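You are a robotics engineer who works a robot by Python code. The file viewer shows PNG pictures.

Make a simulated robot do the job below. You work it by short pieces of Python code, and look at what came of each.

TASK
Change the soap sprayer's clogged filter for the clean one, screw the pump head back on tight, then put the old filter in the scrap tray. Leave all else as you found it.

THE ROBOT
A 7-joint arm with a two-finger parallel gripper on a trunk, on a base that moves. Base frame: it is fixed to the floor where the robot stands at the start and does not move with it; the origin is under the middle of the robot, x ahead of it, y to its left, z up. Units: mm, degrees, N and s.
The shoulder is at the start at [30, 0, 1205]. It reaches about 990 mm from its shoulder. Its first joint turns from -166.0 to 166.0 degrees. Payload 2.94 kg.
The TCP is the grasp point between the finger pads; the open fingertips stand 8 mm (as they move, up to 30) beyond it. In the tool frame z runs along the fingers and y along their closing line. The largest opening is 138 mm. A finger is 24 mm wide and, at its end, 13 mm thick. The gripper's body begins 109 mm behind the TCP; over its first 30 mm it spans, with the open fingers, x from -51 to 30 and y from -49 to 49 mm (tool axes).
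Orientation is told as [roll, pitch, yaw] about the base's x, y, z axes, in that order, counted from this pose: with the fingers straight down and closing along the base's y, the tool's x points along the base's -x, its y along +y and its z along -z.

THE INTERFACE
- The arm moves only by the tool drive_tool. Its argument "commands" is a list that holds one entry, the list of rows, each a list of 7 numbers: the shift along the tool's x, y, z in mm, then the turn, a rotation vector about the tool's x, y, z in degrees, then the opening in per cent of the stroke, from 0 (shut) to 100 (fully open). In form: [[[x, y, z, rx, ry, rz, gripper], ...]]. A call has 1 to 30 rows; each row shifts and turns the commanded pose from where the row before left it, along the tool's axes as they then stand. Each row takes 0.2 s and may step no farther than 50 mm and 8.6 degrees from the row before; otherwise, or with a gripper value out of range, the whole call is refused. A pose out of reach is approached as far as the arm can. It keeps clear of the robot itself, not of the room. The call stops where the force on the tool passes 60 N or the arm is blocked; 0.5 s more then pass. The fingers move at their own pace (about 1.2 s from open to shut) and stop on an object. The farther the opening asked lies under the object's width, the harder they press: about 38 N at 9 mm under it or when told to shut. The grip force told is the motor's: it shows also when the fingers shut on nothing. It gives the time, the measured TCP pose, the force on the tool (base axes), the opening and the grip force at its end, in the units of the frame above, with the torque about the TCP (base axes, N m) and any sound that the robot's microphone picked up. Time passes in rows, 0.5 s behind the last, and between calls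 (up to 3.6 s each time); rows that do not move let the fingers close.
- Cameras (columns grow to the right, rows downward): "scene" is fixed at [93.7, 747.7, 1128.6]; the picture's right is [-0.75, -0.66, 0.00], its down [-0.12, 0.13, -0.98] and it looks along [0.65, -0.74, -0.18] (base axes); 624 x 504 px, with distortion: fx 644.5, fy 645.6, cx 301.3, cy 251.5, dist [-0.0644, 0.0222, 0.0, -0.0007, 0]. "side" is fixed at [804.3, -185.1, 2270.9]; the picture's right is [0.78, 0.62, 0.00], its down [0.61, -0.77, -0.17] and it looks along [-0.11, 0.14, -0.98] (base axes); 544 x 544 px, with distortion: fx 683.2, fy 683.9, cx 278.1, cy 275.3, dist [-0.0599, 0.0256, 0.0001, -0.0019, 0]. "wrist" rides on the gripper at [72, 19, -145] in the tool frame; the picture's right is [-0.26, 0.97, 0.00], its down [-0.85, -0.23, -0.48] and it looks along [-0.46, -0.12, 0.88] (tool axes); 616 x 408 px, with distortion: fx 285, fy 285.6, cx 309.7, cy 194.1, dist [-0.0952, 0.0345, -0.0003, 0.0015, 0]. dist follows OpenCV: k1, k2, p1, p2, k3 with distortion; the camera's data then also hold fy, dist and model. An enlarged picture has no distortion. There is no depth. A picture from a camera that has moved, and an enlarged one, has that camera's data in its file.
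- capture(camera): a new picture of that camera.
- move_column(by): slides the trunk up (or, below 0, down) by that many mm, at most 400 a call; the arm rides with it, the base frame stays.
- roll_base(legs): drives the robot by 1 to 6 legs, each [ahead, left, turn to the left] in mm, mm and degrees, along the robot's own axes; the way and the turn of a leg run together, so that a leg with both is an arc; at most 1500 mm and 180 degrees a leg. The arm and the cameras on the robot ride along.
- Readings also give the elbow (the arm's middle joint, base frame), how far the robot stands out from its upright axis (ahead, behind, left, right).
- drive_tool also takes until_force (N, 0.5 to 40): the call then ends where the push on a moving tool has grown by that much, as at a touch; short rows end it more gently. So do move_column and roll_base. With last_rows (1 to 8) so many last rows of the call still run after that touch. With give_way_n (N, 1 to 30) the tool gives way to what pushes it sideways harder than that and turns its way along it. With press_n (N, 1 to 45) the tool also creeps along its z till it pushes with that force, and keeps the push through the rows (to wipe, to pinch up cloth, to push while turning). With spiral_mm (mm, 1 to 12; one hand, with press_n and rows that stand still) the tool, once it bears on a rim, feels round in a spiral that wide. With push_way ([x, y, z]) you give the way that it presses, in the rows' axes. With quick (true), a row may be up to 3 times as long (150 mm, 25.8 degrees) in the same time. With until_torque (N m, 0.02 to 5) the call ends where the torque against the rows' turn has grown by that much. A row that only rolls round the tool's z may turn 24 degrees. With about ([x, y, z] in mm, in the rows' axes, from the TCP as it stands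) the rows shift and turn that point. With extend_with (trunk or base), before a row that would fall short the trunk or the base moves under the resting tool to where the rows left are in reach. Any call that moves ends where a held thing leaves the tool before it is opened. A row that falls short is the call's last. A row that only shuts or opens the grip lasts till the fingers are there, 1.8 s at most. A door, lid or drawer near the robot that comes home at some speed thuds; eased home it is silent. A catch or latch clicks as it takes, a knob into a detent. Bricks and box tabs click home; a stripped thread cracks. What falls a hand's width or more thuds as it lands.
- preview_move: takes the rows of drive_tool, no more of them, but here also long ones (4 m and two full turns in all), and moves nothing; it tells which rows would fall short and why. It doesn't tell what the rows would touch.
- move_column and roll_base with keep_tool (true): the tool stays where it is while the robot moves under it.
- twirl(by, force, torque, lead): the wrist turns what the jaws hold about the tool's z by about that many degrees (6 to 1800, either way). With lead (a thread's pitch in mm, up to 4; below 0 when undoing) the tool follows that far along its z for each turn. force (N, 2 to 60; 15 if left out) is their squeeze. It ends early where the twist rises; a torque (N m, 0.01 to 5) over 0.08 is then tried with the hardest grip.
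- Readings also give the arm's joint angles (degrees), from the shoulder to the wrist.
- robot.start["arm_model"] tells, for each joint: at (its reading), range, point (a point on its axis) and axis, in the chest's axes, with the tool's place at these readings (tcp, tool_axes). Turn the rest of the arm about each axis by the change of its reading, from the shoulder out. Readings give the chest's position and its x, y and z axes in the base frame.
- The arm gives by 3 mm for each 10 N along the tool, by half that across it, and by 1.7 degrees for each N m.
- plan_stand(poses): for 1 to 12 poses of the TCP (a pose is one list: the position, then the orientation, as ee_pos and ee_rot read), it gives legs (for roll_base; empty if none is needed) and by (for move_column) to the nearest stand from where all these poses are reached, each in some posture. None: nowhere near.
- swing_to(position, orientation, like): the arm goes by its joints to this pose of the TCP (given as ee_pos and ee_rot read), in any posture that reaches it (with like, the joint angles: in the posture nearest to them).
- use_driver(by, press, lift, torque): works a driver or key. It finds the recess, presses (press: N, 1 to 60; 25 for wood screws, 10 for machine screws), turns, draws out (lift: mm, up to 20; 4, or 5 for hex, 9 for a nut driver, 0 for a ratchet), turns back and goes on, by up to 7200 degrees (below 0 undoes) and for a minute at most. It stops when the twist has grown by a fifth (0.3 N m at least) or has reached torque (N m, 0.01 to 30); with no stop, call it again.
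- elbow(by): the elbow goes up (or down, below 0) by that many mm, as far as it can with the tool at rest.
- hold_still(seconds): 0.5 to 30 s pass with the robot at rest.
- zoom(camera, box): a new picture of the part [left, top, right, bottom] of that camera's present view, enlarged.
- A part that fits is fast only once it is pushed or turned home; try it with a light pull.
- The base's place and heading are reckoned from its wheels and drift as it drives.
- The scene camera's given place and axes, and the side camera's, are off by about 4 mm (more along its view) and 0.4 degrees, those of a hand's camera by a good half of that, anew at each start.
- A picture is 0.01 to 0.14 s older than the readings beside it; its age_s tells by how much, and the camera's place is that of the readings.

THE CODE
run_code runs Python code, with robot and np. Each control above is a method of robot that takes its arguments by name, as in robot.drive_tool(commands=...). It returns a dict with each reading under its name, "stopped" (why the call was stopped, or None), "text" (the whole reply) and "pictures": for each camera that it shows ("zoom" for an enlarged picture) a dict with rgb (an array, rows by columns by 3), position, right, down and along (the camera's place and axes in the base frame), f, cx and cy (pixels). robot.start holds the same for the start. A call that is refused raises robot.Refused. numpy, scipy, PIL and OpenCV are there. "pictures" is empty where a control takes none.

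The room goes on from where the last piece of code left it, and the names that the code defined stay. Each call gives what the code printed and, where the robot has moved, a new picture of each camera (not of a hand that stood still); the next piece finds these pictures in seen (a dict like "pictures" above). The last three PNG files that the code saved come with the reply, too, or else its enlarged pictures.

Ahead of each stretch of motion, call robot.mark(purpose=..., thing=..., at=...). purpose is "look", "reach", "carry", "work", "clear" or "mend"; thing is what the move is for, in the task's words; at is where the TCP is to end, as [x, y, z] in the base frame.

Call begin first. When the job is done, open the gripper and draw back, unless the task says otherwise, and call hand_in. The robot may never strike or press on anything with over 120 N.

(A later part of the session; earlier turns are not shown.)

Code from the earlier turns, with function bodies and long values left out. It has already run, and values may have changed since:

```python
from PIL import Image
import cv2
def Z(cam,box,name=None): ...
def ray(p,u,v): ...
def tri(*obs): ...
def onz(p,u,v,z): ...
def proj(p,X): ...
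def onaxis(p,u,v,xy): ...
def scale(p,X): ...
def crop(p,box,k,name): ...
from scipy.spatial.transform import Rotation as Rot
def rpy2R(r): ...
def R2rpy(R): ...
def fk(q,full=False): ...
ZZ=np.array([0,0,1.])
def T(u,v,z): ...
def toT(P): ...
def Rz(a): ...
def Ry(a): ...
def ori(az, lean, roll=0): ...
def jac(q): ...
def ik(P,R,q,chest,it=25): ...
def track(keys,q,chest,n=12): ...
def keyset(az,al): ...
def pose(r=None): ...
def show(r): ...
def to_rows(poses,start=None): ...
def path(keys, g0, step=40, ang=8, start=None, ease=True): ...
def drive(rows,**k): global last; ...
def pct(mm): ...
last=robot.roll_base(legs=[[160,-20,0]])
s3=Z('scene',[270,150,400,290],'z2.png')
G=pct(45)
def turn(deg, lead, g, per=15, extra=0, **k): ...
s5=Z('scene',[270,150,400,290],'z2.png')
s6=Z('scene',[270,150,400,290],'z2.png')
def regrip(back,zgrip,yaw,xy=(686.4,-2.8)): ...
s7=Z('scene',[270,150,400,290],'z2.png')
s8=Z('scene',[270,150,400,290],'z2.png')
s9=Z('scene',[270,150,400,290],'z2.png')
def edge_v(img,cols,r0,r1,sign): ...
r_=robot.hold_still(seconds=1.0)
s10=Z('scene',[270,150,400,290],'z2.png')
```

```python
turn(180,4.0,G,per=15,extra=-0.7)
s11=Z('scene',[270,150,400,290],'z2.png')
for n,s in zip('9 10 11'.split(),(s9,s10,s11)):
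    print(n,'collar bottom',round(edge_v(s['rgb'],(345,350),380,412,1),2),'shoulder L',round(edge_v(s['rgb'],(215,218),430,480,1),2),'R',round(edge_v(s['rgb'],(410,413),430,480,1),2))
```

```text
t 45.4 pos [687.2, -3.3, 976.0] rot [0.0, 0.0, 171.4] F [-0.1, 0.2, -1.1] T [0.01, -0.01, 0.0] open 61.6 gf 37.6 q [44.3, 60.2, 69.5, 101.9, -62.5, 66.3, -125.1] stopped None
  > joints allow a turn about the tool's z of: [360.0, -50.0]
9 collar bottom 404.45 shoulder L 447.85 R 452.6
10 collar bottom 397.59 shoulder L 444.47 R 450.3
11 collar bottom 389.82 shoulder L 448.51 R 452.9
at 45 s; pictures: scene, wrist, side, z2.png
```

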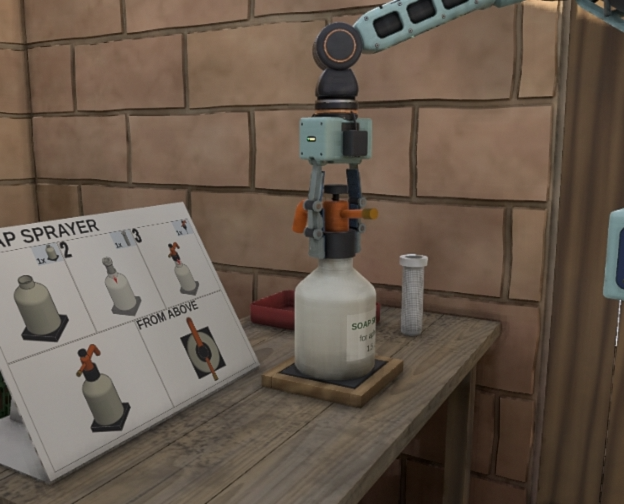

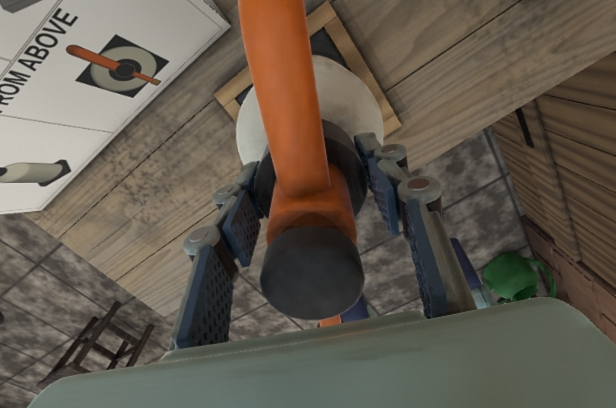

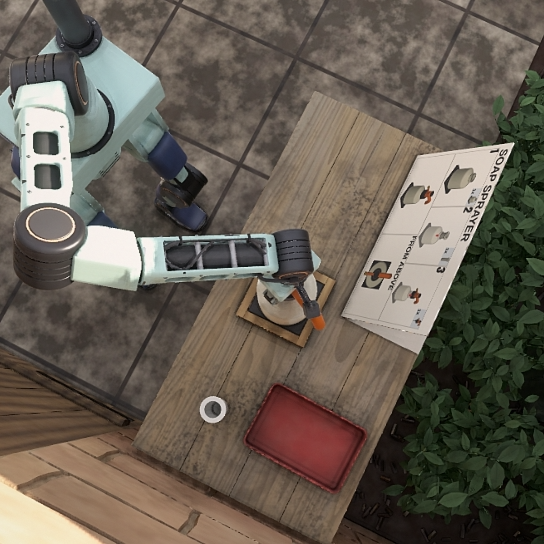

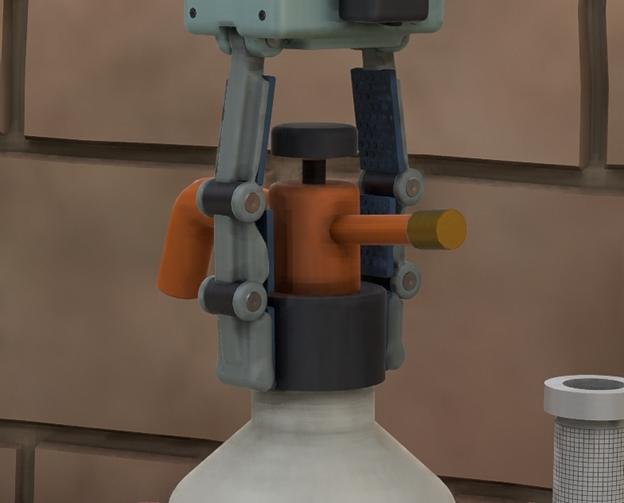

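```python
def tipz(w): return np.interp(w,[0,40,61,80,90,115,138],[28,30,29,26.5,24,18,8])
def gpoints(w):
    pts=[];zt_=tipz(w)
    for s in (-1,1):
        for z in np.linspace(0,80,11):
            for x in (-1,0,1):
                hw,th=(12,13) if z<25 else (14.5,21)
                for y in (0,th): pts.append([x*hw,s*(w/2+y),zt_-z])
        for t in np.linspace(0,1,7):
            for x in (-12,12):
                for y in (0,15): pts.append([x,s*((w/2)*(1-t)+22*t+y),(zt_-80)*(1-t)-109*t])
    for z in (-109,-130,-150,-175):
        for x in np.linspace(-51,32,5):
            for y in np.linspace(-49,49,5): pts.append([x,y,z])
    for d in np.r_[np.eye(3),-np.eye(3)]: pts.append(np.array([72,19,-145])+24*d)
    for z in (-200,-240,-272,-310):
        for a in np.arange(0,360,45): pts.append([50*np.cos(np.radians(a)),50*np.sin(np.radians(a)),z])
    return np.array(pts,float)
def dcap(P,a,b,r):
    a=np.array(a,float);b=np.array(b,float);t=np.clip((P-a)@(b-a)/((b-a)@(b-a)),0,1);return np.linalg.norm(P-a-t[:,None]*(b-a),axis=1)-r
def dcyl(P,z0,z1,r):
    a=np.linalg.norm(P[:,:2],axis=1)-r;b=np.maximum(z0-P[:,2],P[:,2]-z1)
    return np.minimum(np.maximum(a,b),0)+np.hypot(np.maximum(a,0),np.maximum(b,0))
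def dhead(P,C,RH): # head frame: origin collar centre, x handle, z up
    Q=(P-C)@RH
    return np.min([dcyl(Q,-19.5,19.5,31),dcyl(Q,19,63,19),dcyl(Q,63,87,18),dcap(Q,[0,0,45],[75,0,52],11.5),dcap(Q,[75,0,52],[92,0,42],11.5),dcap(Q,[92,0,42],[102,0,8],10),dcap(Q,[0,0,45],[-85,0,52],8)],axis=0)
def poses_of(rows,start=None):
    p,r=start or pose();out=[]
    for w in rows:
        p=p+r@np.array(w[:3]);r=r@Rot.from_rotvec(w[3:6],degrees=True).as_matrix();out.append((p,r,w[6]*1.38))
    return out
def clear(rows,f,start=None): return [round(float(f(p+gpoints(w)@r.T).min())) for p,r,w in poses_of(rows,start)]
AX=np.array([686.6,-2.9,0]);AZ=75.6;AL=60
C=AX+963*ZZ;RS=ori(AZ,AL);go=pct(84)
p,r=pose();st=(p-3.5*ZZ,r)
keys=[(AX+1060*ZZ,ori(0,0,171),go),(AX+[-6,-25,1082],ori(AZ,15,45),go),(C-125*RS[:,2]+8*ZZ,ori(AZ,45,8),go),(C-85*RS[:,2],RS,go)]
rows=path(keys,go,start=st);print(len(rows))
print(clear(rows,lambda P:dhead(P,C,Rz(AZ-90)),st))
rows2=path([(C-13*RS[:,2],RS,go)],go,start=(C-85*RS[:,2],RS),step=25)
print(clear(rows2,lambda P:dhead(P,C,Rz(AZ-90)),(C-85*RS[:,2],RS)))
print(clear(rows2,lambda P:dcyl(P-[722,-284,0],750,905,27),(C-85*RS[:,2],RS)))
print(robot.preview_move(commands=[rows+rows2])['text'])
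```

```text
18
[11, 23, 24, 24, 22, 20, 19, 19, 20, 20, 18, 23, 39, 56, 65, 62, 45, 35]
[27, 14, 11, 11]
[130, 127, 129, 131]
every row is in reach
at 45 s; pictures: scene, wrist, side
```

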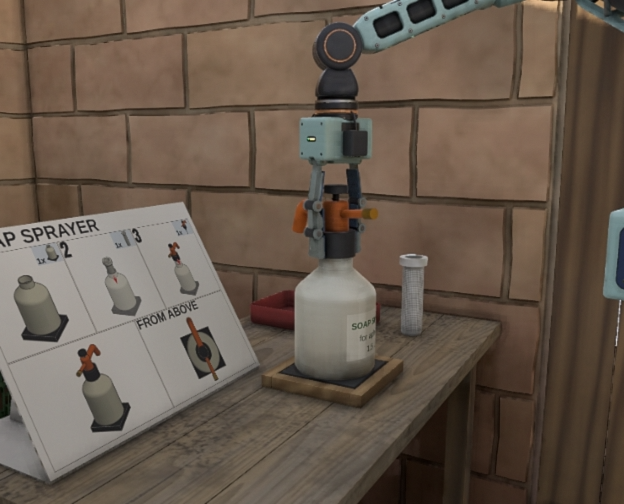

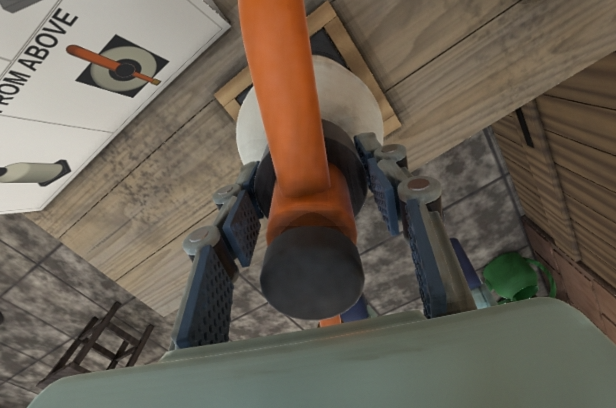

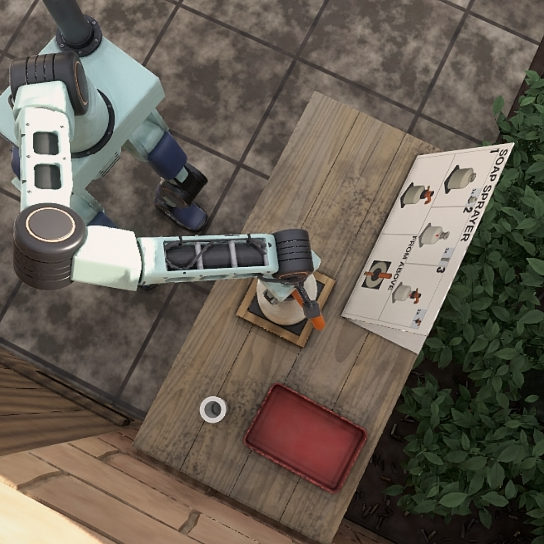

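```python
robot.mark(purpose='reach',thing='pump head',at=[float(x) for x in C-13*RS[:,2]])
pre=[[0,0,2,0,0,0,G],[0,0,1.5,0,0,0,G],[0,0,0,0,0,0,G],[0,0,0,0,0,0,go]]
drive(pre+rows);P4=last
s12=Z('scene',[270,150,400,290],'z2.png')
w12=Z('wrist',[200,60,420,260],'z1.png')
print(C-85*RS[:,2],R2rpy(RS),last['elbow'])
```

```text
t 50.5 pos [667.4, -74.8, 1005.8] rot [-0.2, -60.0, 75.8] F [0.3, -0.4, -0.2] T [0.02, -0.03, 0.0] open 83.6 gf 0.2 q [80.4, 80.7, 72.2, 99.8, -17.4, 54.0, -92.6] stopped None
  > joints allow a turn about the tool's z of: [320.0, -110.0]
[ 668.3  -74.2 1005.5] [  0.  -60.   75.6] [279.2, -367.9, 1253.9]
at 50 s; pictures: scene, wrist, side, z2.png, z1.png
```

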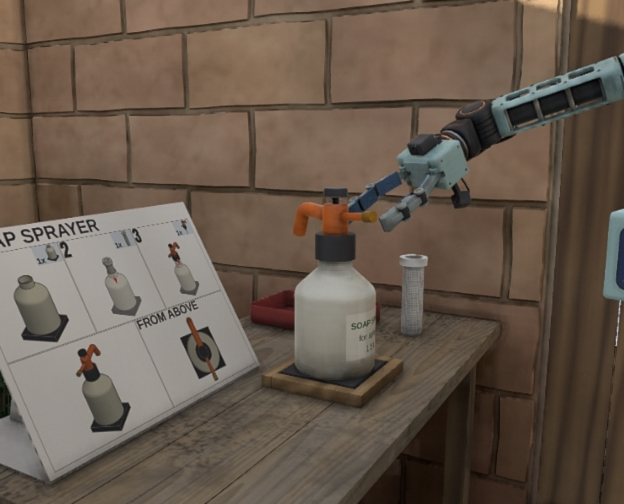

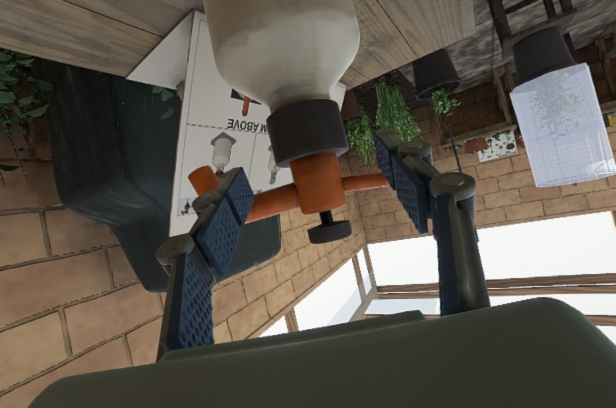

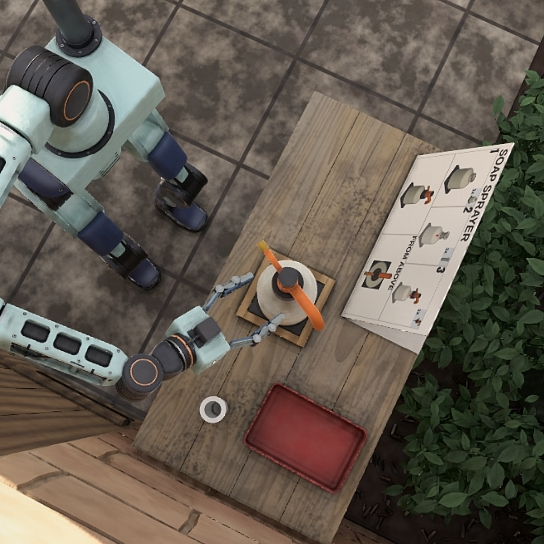

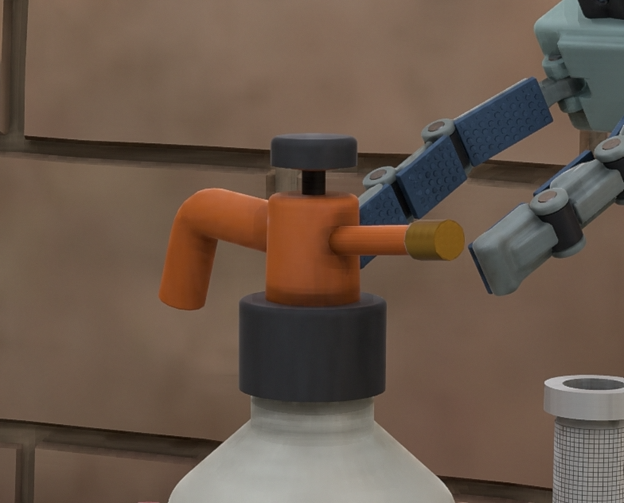

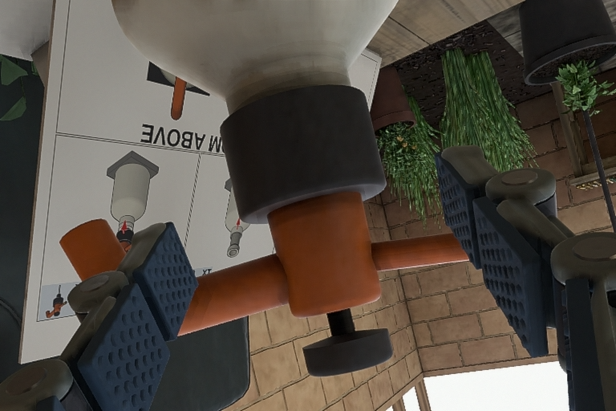

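```python
def ring(p,C,R,r,z,n=72): 
    return np.array([proj(p,C+R@[r*np.cos(a),r*np.sin(a),z]) for a in np.linspace(0,2*np.pi,n)])
def overlay(p,curves,name,k=2,col=(0,255,0)):
    im=cv2.resize(np.ascontiguousarray(p['rgb']),None,fx=k,fy=k,interpolation=cv2.INTER_CUBIC)
    im=(255*(im/255.)**0.7).astype(np.uint8)
    for c in curves: cv2.polylines(im,[np.round(((np.array(c)+.5)*k-.5)*16).astype(np.int32)],False,col,1,cv2.LINE_AA,4)
    Image.fromarray(im).save(name)
def headcurves(p,C,R):
    return [ring(p,C,R,31,-19.5),ring(p,C,R,31,19.5),ring(p,C,R,18,87),ring(p,C,R,18,77)]
overlay(w12,headcurves(w12,C,np.eye(3)),'z1.png')
overlay(s12,headcurves(s12,C,np.eye(3)),'z2.png')
print(edge_v(s12['rgb'],(345,350),380,412,1))
```

```text
400.6958224543081
at 50 s; pictures: z1.png, z2.png
```

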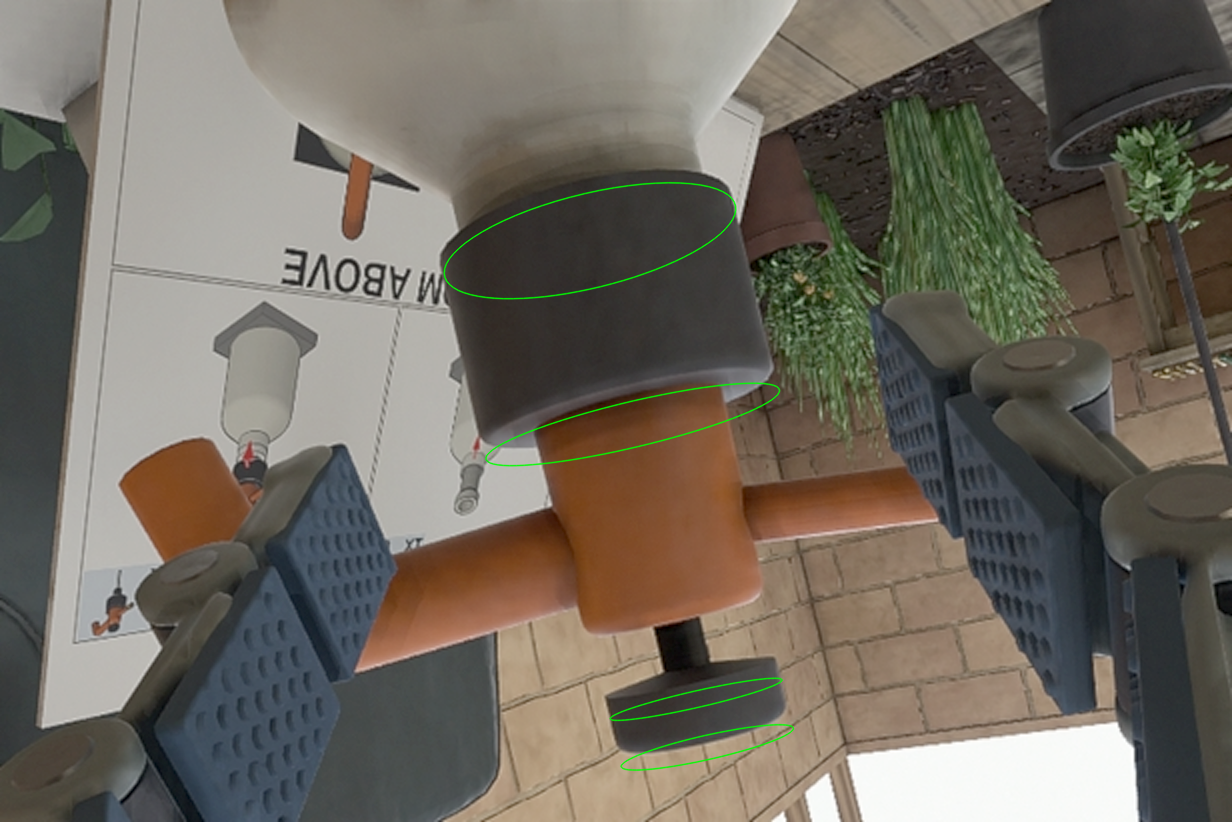

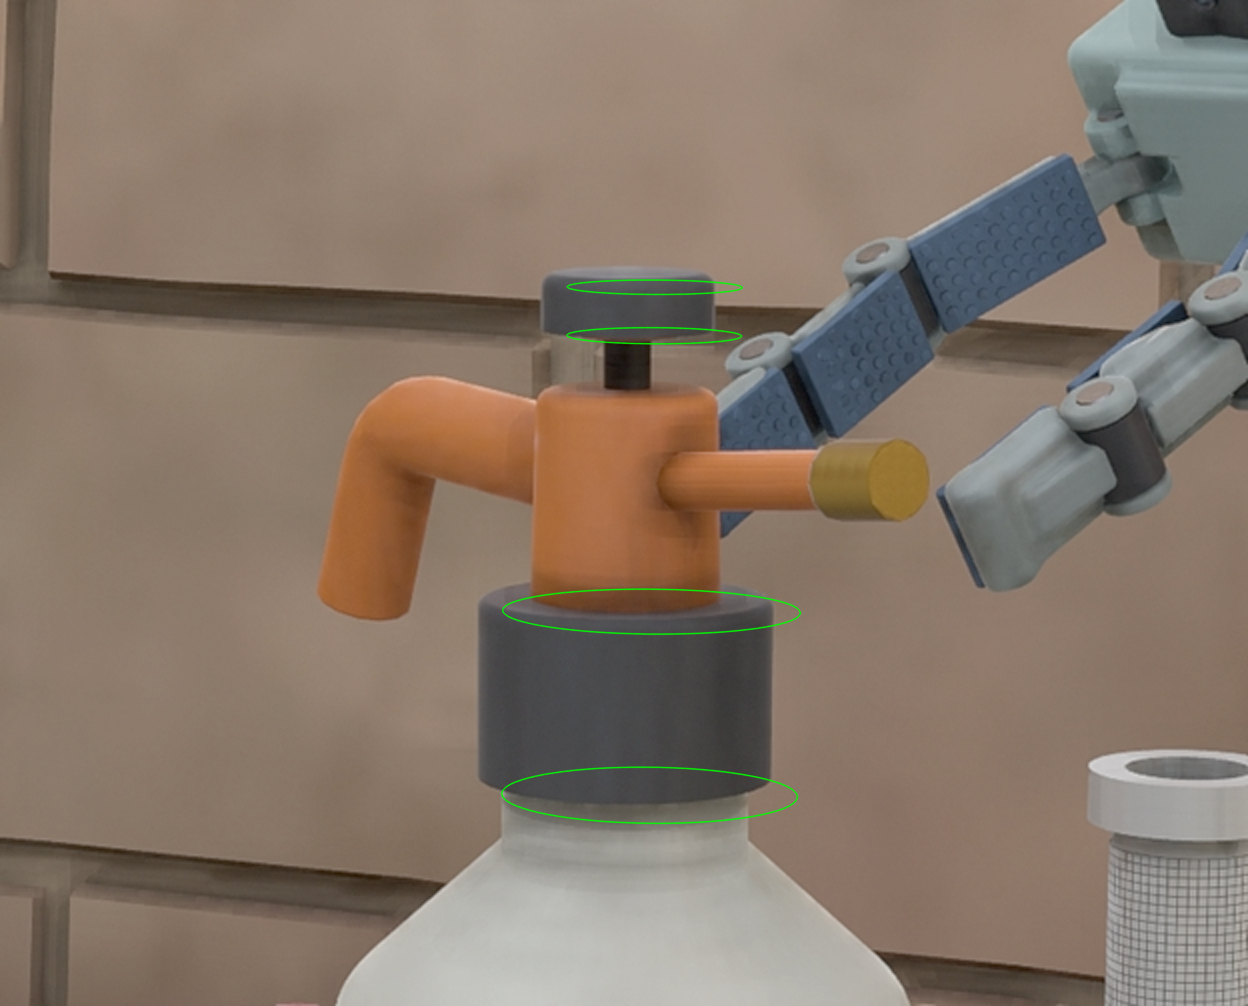

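```python
C=AX+962*ZZ
rows=path([(C-13*RS[:,2],RS,pct(78))],go,step=25)
drive(rows+[[0,0,0,0,0,0,G]]);P5=last
w13=Z('wrist',[200,60,420,260]);s13=Z('scene',[270,150,400,290],'z1.png')
robot.mark(purpose='carry',thing='pump head',at=[float(x) for x in T(140,700,790)])
p,r=pose()
up=list(map(float,r.T@[0,0,5.]))
drive([up+[0,0,0,G]]*2)
s14=Z('scene',[270,150,400,290],'z2.png')
```

```text
t 52.3 pos [683.2, -14.6, 968.2] rot [-0.2, -59.9, 75.6] F [0.1, -0.5, 0.3] T [0.0, 0.0, -0.03] open 60.9 gf 38.0 q [74.4, 83.9, 69.6, 102.4, -20.2, 44.5, -90.4] stopped None
  > joints allow a turn about the tool's z of: [320.0, -110.0]
t 53.2 pos [684.1, -13.6, 977.6] rot [-0.1, -59.9, 75.5] F [0.3, 0.3, -1.7] T [-0.02, 0.05, -0.03] open 60.9 gf 37.9 q [74.6, 83.0, 70.3, 102.8, -19.7, 44.8, -89.8] stopped None
  > joints allow a turn about the tool's z of: [320.0, -110.0]
at 53 s; pictures: scene, wrist, side, z1.png, z2.png
```

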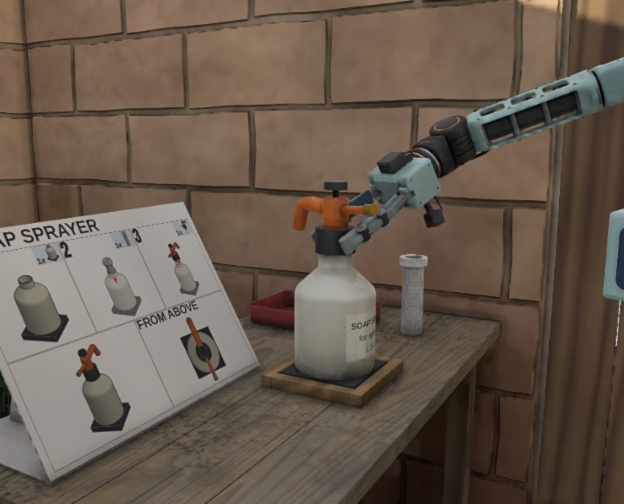

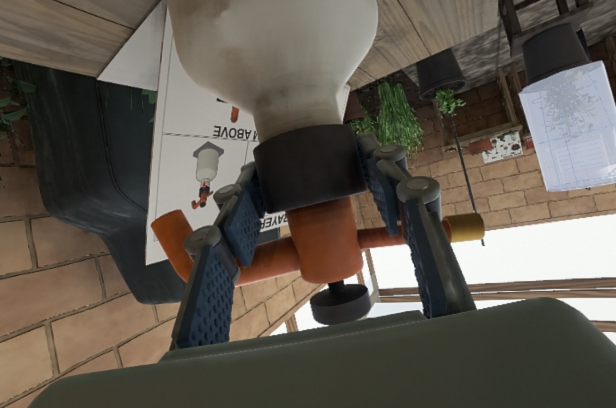

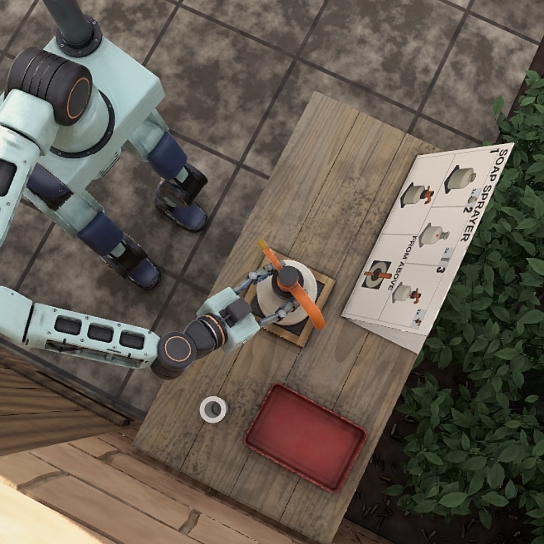

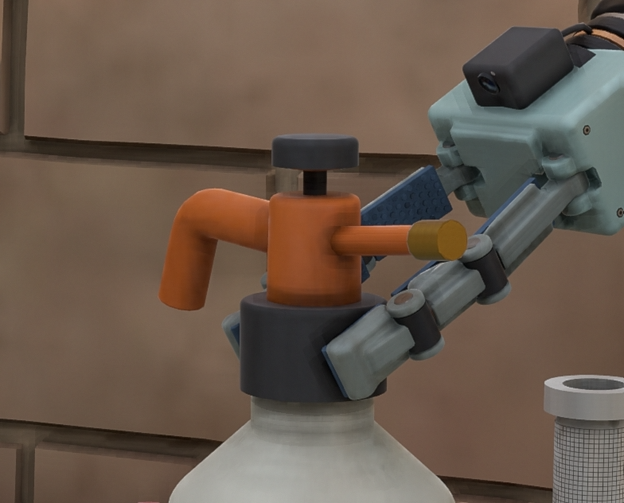

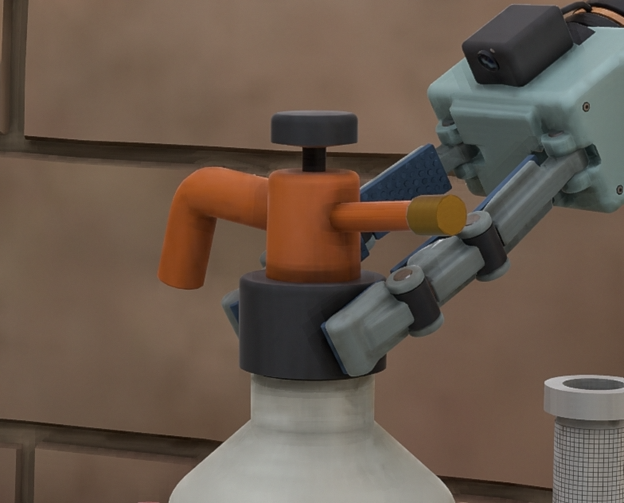

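```python
p,r=pose()
rows=[list(map(float,r.T@[0,0,d]))+[0,0,0,G] for d in (8,14,20,26,28,26,14)]
drive(rows);P6=last
s15=Z('scene',[240,80,420,290],'z2.png')
w15=Z('wrist',[170,0,430,260],'z1.png')
```

```text
t 54.9 pos [683.1, -14.9, 1112.3] rot [-0.1, -59.7, 75.5] F [0.7, -0.8, -1.3] T [0.0, 0.03, 0.02] open 60.9 gf 37.6 q [77.5, 70.9, 81.3, 104.0, -12.0, 51.2, -81.8] stopped None
  > joints allow a turn about the tool's z of: [310.0, -130.0]
at 55 s; pictures: scene, wrist, side, z2.png, z1.png
```

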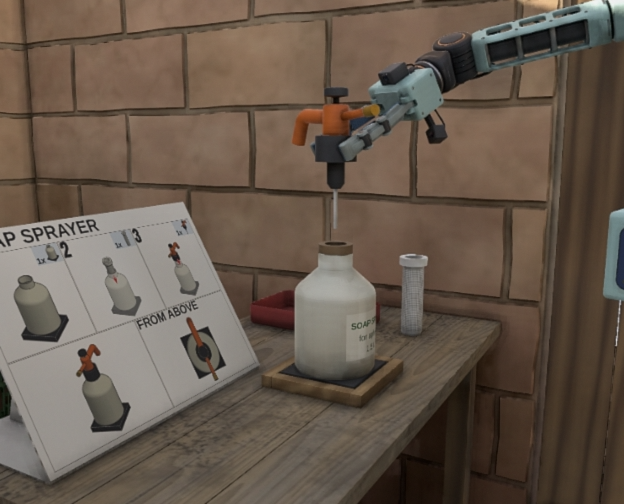

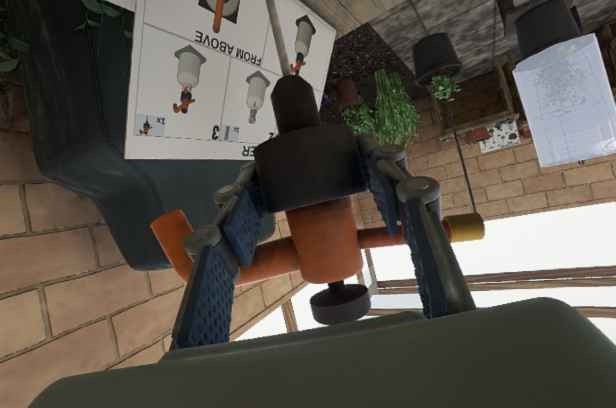

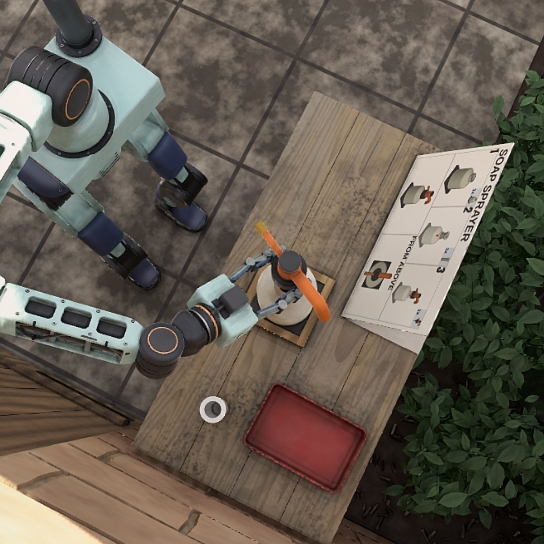

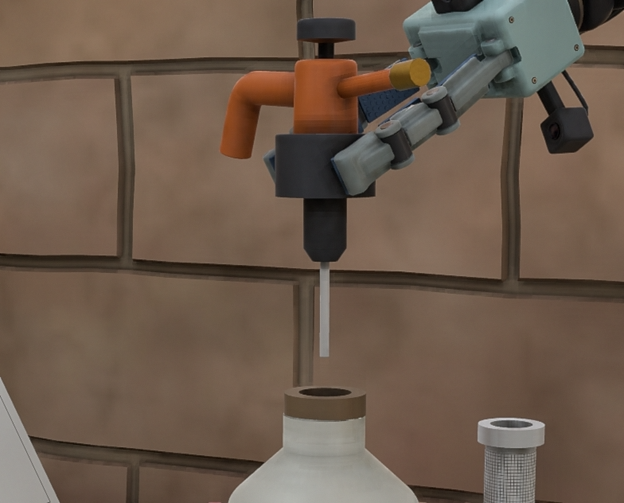

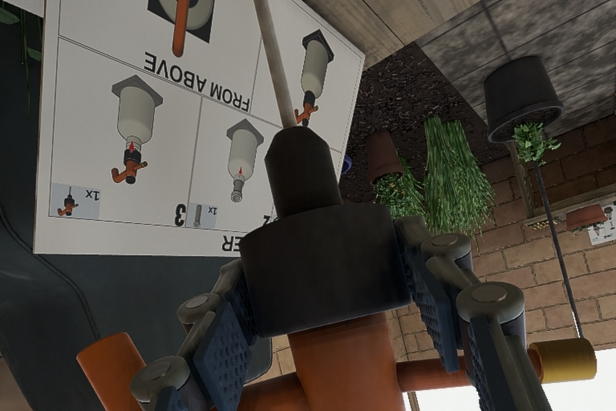

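```python
for n,(u,v) in dict(knobtop=(326,20),ctop=(325,135),cbot=(325,195),barrel=(325,262),tip=(324,356),fltop=(325,392),flbot=(325,415)).items(): print(n,onaxis(s15,u,v,AX))
p5,r5=pose(P5)
CT=r5.T@(C-p5);RT=r5.T@Rz(AZ-90)   # head in the tool frame
print(CT)
def tool_for(Ch,Rh,CT_=None,RT_=None):
    ct=CT if CT_ is None else CT_;rt=RT if RT_ is None else RT_
    R=Rh@rt.T;return np.array(Ch)-R@ct,R
def Rx(a): return Rot.from_euler('x',a,degrees=True).as_matrix()
def headR(az,tilt,roll=0): return Rz(az)@Rx(-tilt)@Rz(-roll)   # az: handle azimuth; tilt lays the knob to the left of it
print(headR(12.4,90,7).round(2)*100)
keys=[tool_for(T(150,530,1100),headR(-6,28))+(G,),tool_for(T(132,670,980),headR(8,72,4))+(G,),tool_for(T(125,700,870),headR(12.4,90,7))+(G,),tool_for(T(125,700,803),headR(12.4,90,7))+(G,)]
rows=path(keys,G,step=38,ang=7);print(len(rows))
def dbottle(P): return np.minimum(dcyl(P-AX,750,915,63),dcyl(P-AX,750,970,28))
def dcard(P):
    Q=np.array([toT(x) for x in P]);n=np.array([-262,0,147.]);n/=np.linalg.norm(n)
    return np.maximum((Q-[283,0,755])@n,np.maximum(Q[:,2]-1017,456-Q[:,1]))
HP=np.array([[0,0,-120],[0,0,-90],[0,0,-60],[0,0,87],[112,0,5],[100,0,50],[-88,0,52]],float)
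print('gripper',clear(rows,dbottle),clear(rows,dcard))
print('head',[round(dbottle(p+(CT+HP@RT.T)@r.T).min()) for p,r,w in poses_of(rows)],[round(dcard(p+(CT+HP@RT.T)@r.T).min()) for p,r,w in poses_of(rows)])
P,R=tool_for(T(125,700,783),headR(12.4,90,7));print('lowest finger',[(P+gpoints(w)@R.T)[:,2].min() for w in (61,84)],R2rpy(R))
print(robot.preview_move(commands=[rows])['text'])
```

```text
knobtop [ 691.3    0.9 1196.9]
ctop [ 691.3    0.8 1128.6]
cbot [ 691.     0.6 1092.2]
barrel [ 690.7    0.4 1051. ]
tip [690.8   0.4 992.1]
fltop [690.1  -0.1 969.3]
flbot [690.   -0.2 954.5]
[-0.7 -0.3 13.6]
[[ 97.  12. -21.]
 [ 21.   3.  98.]
 [ 12. -99.   0.]]
17
gripper [116, 114, 114, 117, 123, 129, 134, 141, 151, 153, 156, 160, 167, 176, 178, 178, 178] [243, 244, 244, 245, 247, 245, 241, 234, 226, 216, 207, 196, 183, 166, 148, 130, 121]
head [16, 16, 17, 22, 30, 37, 44, 53, 65, 62, 63, 65, 72, 79, 80, 80, 80] [197, 196, 195, 194, 194, 192, 188, 182, 173, 164, 154, 144, 131, 115, 98, 80, 71]
lowest finger [np.float64(758.7456243095613), np.float64(760.3136172062201)] [-8.3 29.9 98.4]
every row is in reach
at 55 s; pictures: scene, wrist, side
```

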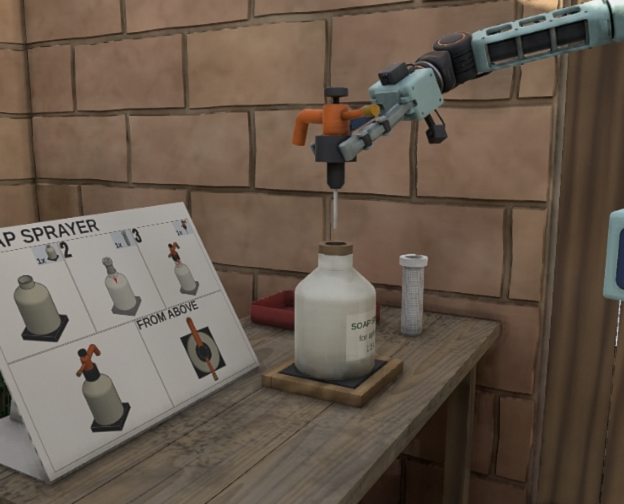

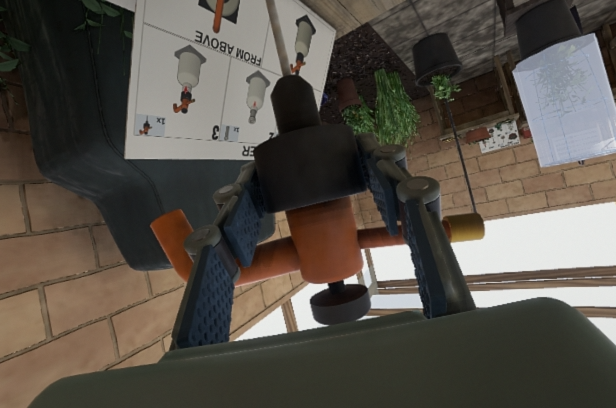

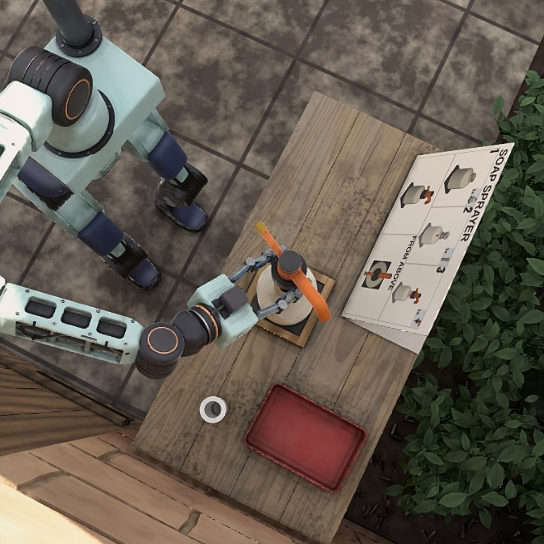

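```python
def headR(az,tilt,roll=0): return Rz(az)@Rx(-tilt)@Rz(roll)
print(headR(12.4,90,7).round(2)*100)
keys=[tool_for(T(150,530,1104),headR(-6,28))+(G,),tool_for(T(132,670,980),headR(8,72,4))+(G,),tool_for(T(125,700,870),headR(12.4,90,7))+(G,),tool_for(T(125,700,800),headR(12.4,90,7))+(G,)]
rows=path(keys,G,step=36,ang=6.5);print(len(rows))
assert min(clear(rows,dcard))>60 and min(clear(rows,dbottle))>60
t=robot.preview_move(commands=[rows])['text'];print(t);assert 'every row' in t
drive(rows)
s16=Z('scene',[80,330,300,504],'z2.png')
```

```text
[[ 97. -12. -21.]
 [ 21.  -3.  98.]
 [-12. -99.   0.]]
18
every row is in reach
t 59.0 pos [602.1, 253.2, 813.3] rot [8.0, 29.8, 106.5] F [-0.5, -0.4, -1.6] T [0.03, 0.04, 0.01] open 60.9 gf 38.2 q [-24.4, 73.7, 34.1, 76.0, -57.8, 75.0, -25.6] stopped None
  > joints allow a turn about the tool's z of: [260.0, -150.0]
at 59 s; pictures: scene, wrist, side, z2.png
```

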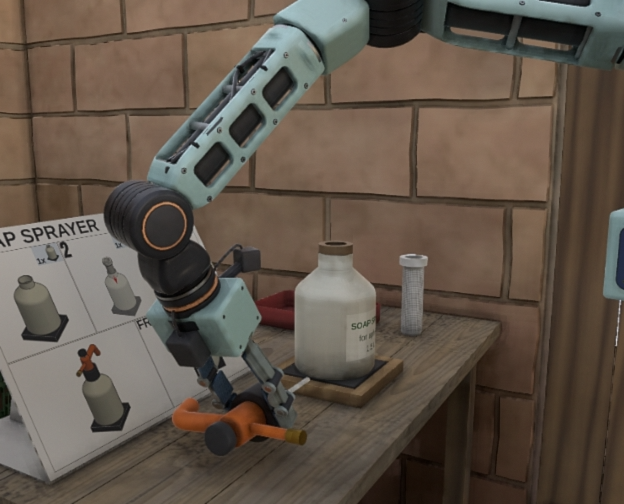

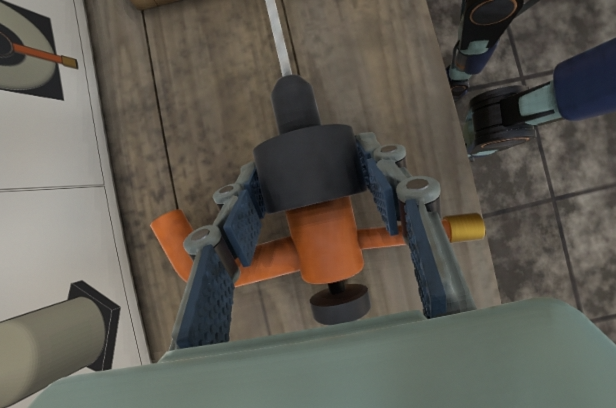

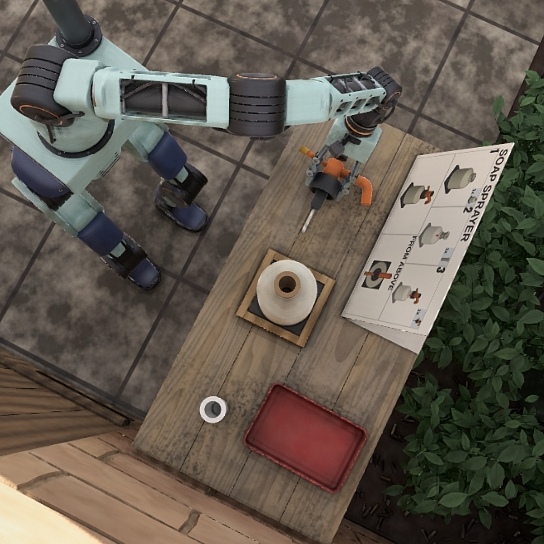

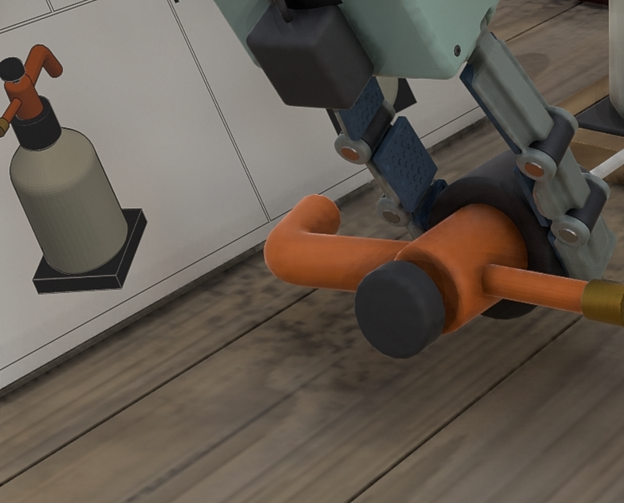

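```python
p,r=pose()
dn=list(map(float,r.T@[0,0,-3.5]))
drive([dn+[0,0,0,G]]*8,until_force=2.5);P7=last
p,r=pose();print('collar centre',toT(p+r@CT))
assert last['stopped'] is not None
robot.mark(purpose='clear',thing='pump head',at=[float(x) for x in p])
drive([[0,0,0,0,0,0,pct(82)],[0,0,0,0,0,0,pct(82)]]);P8=last
s17=Z('scene',[130,350,330,504],'z2.png')
d17=Z('side',[270,120,400,250],'z1.png')
```

```text
t 61.2 pos [602.4, 252.1, 790.6] rot [7.7, 29.7, 106.4] F [-0.3, 0.6, 0.0] T [-0.03, -0.02, -0.01] open 60.9 gf 37.8 q [-25.2, 76.3, 32.9, 74.1, -58.3, 73.7, -25.5] stopped stopped in row 8: the force on the tool changed by as much as was asked; the commanded pose now lies on the row's line, as far along as the tool got
  > joints allow a turn about the tool's z of: [260.0, -150.0]
  > stopped in row 8: the force on the tool changed by as much as was asked; the commanded pose now lies on the row's line, as far along as the tool got
collar centre [127.3 701.4 778.4]
t 61.9 pos [602.4, 252.1, 790.5] rot [7.7, 29.7, 106.4] F [0.6, -0.3, -0.4] T [0.01, 0.02, 0.01] open 82.3 gf 0.1 q [-25.2, 76.3, 32.9, 74.1, -58.3, 73.7, -25.5] stopped None
  > mean force: [-0.04, 0.0, -0.05]
  > joints allow a turn about the tool's z of: [260.0, -150.0]
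at 62 s; pictures: scene, wrist, side, z2.png, z1.png
```

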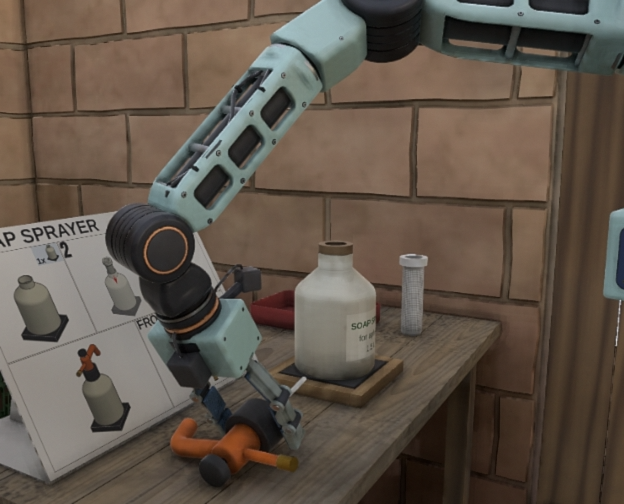

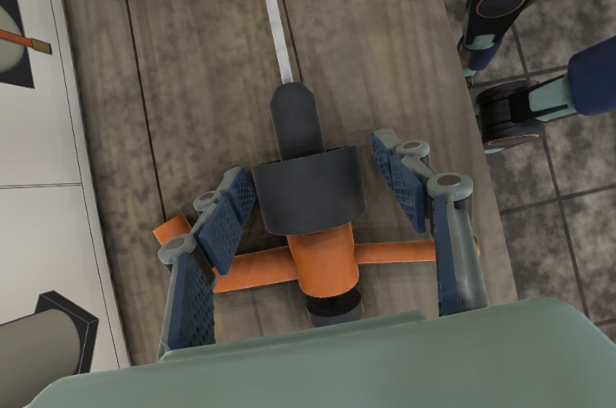

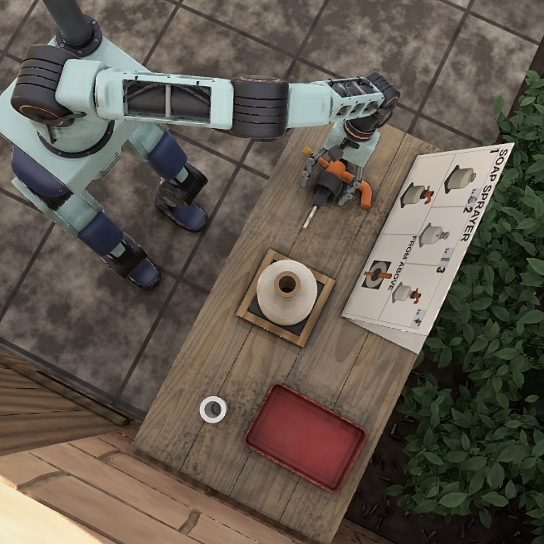

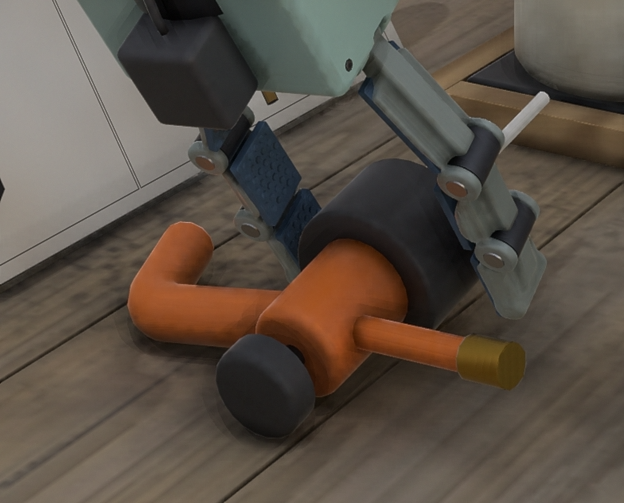

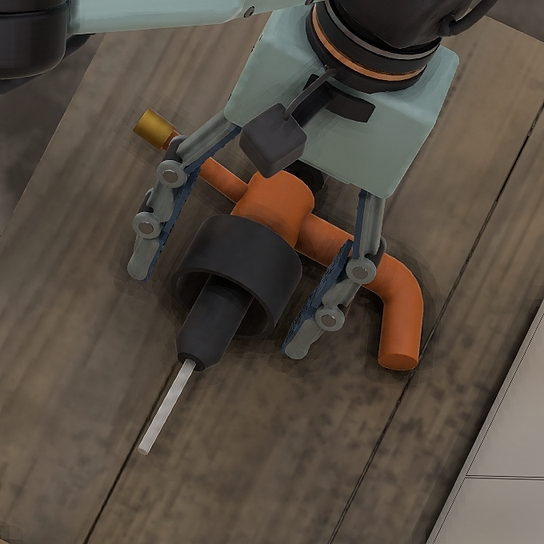

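```python
p,r=pose();go=pct(82)
YF=124
keys=[(p-55*r[:,2]+15*ZZ,r,go),(T(140,640,985),ori(YF-8,-14),go),(T(153,480,1035),ori(YF,-2),pct(78)),(AX+1018*ZZ,ori(0,0,YF),pct(76))]
rows=path(keys,go);print(len(rows),clear(rows,dbottle),clear(rows,dcard))
t=robot.preview_move(commands=[rows])['text'];print(t);assert 'every row' in t and min(clear(rows,dbottle))>15
robot.mark(purpose='reach',thing='clogged filter',at=[686.6,-2.9,984])
drive(rows);P9=last
s18=Z('scene',[285,200,385,281],'z2.png')
w18=Z('wrist',[220,70,400,210],'z1.png')
```

```text
13 [193, 208, 208, 194, 168, 143, 122, 104, 84, 56, 41, 32, 23] [98, 112, 127, 144, 159, 171, 178, 184, 188, 191, 192, 187, 181]
every row is in reach
t 65.0 pos [684.8, -2.7, 1018.8] rot [0.0, 0.0, 124.0] F [-0.2, -0.2, -0.1] T [-0.01, -0.02, 0.01] open 75.7 gf 0.1 q [38.7, 44.7, 57.4, 101.2, -43.5, 59.4, -88.9] stopped None
  > joints allow a turn about the tool's z of: [340.0, -100.0]
at 65 s; pictures: scene, wrist, side, z2.png, z1.png
```

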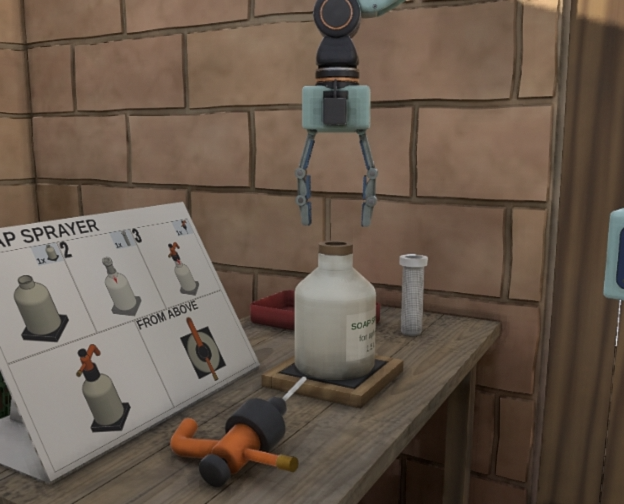

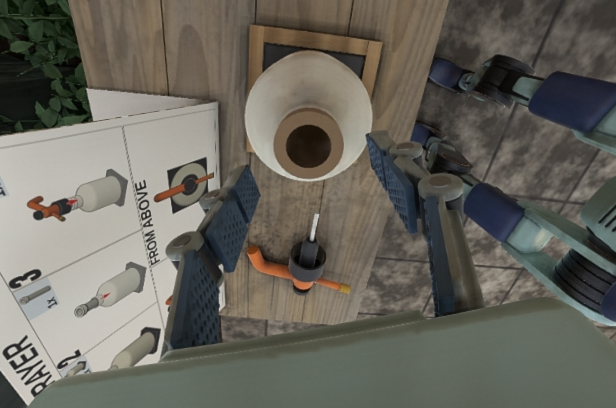

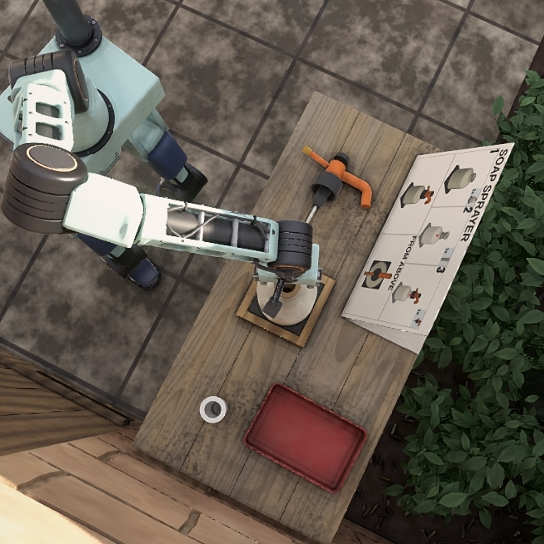

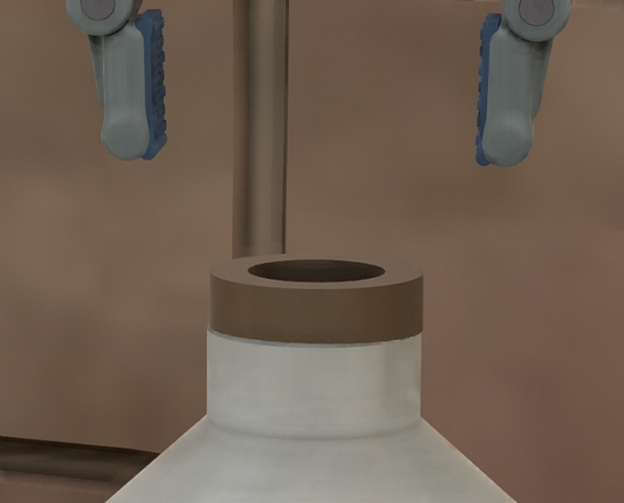

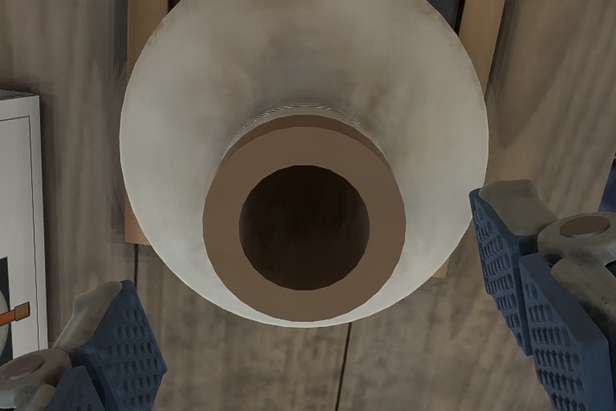

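```python
p,r=pose()
k=onz(w18,304,227,963.4);print(k,r.T@(k-p), np.linalg.norm(onz(w18,203,226,963.4)-onz(w18,406,226,963.4)))
rows=path([([685.8,-2.3,981.5],ori(0,0,YF),pct(66))],pct(76),step=20)
drive(rows)
s19=Z('scene',[285,200,385,281],'z2.png')
w19=Z('wrist',[220,90,400,230],'z1.png')
```

```text
[687.4  -5.3 963.4] [ 3.6 -0.7 55.4] 52.66769232873123
t 66.0 pos [686.7, -1.3, 982.1] rot [0.0, 0.0, 124.0] F [-0.8, -0.5, -0.7] T [-0.02, 0.01, 0.01] open 66.1 gf 0.0 q [36.5, 47.7, 53.9, 101.9, -46.5, 55.7, -87.0] stopped None
  > joints allow a turn about the tool's z of: [340.0, -100.0]
at 66 s; pictures: scene, wrist, side, z2.png, z1.png
```

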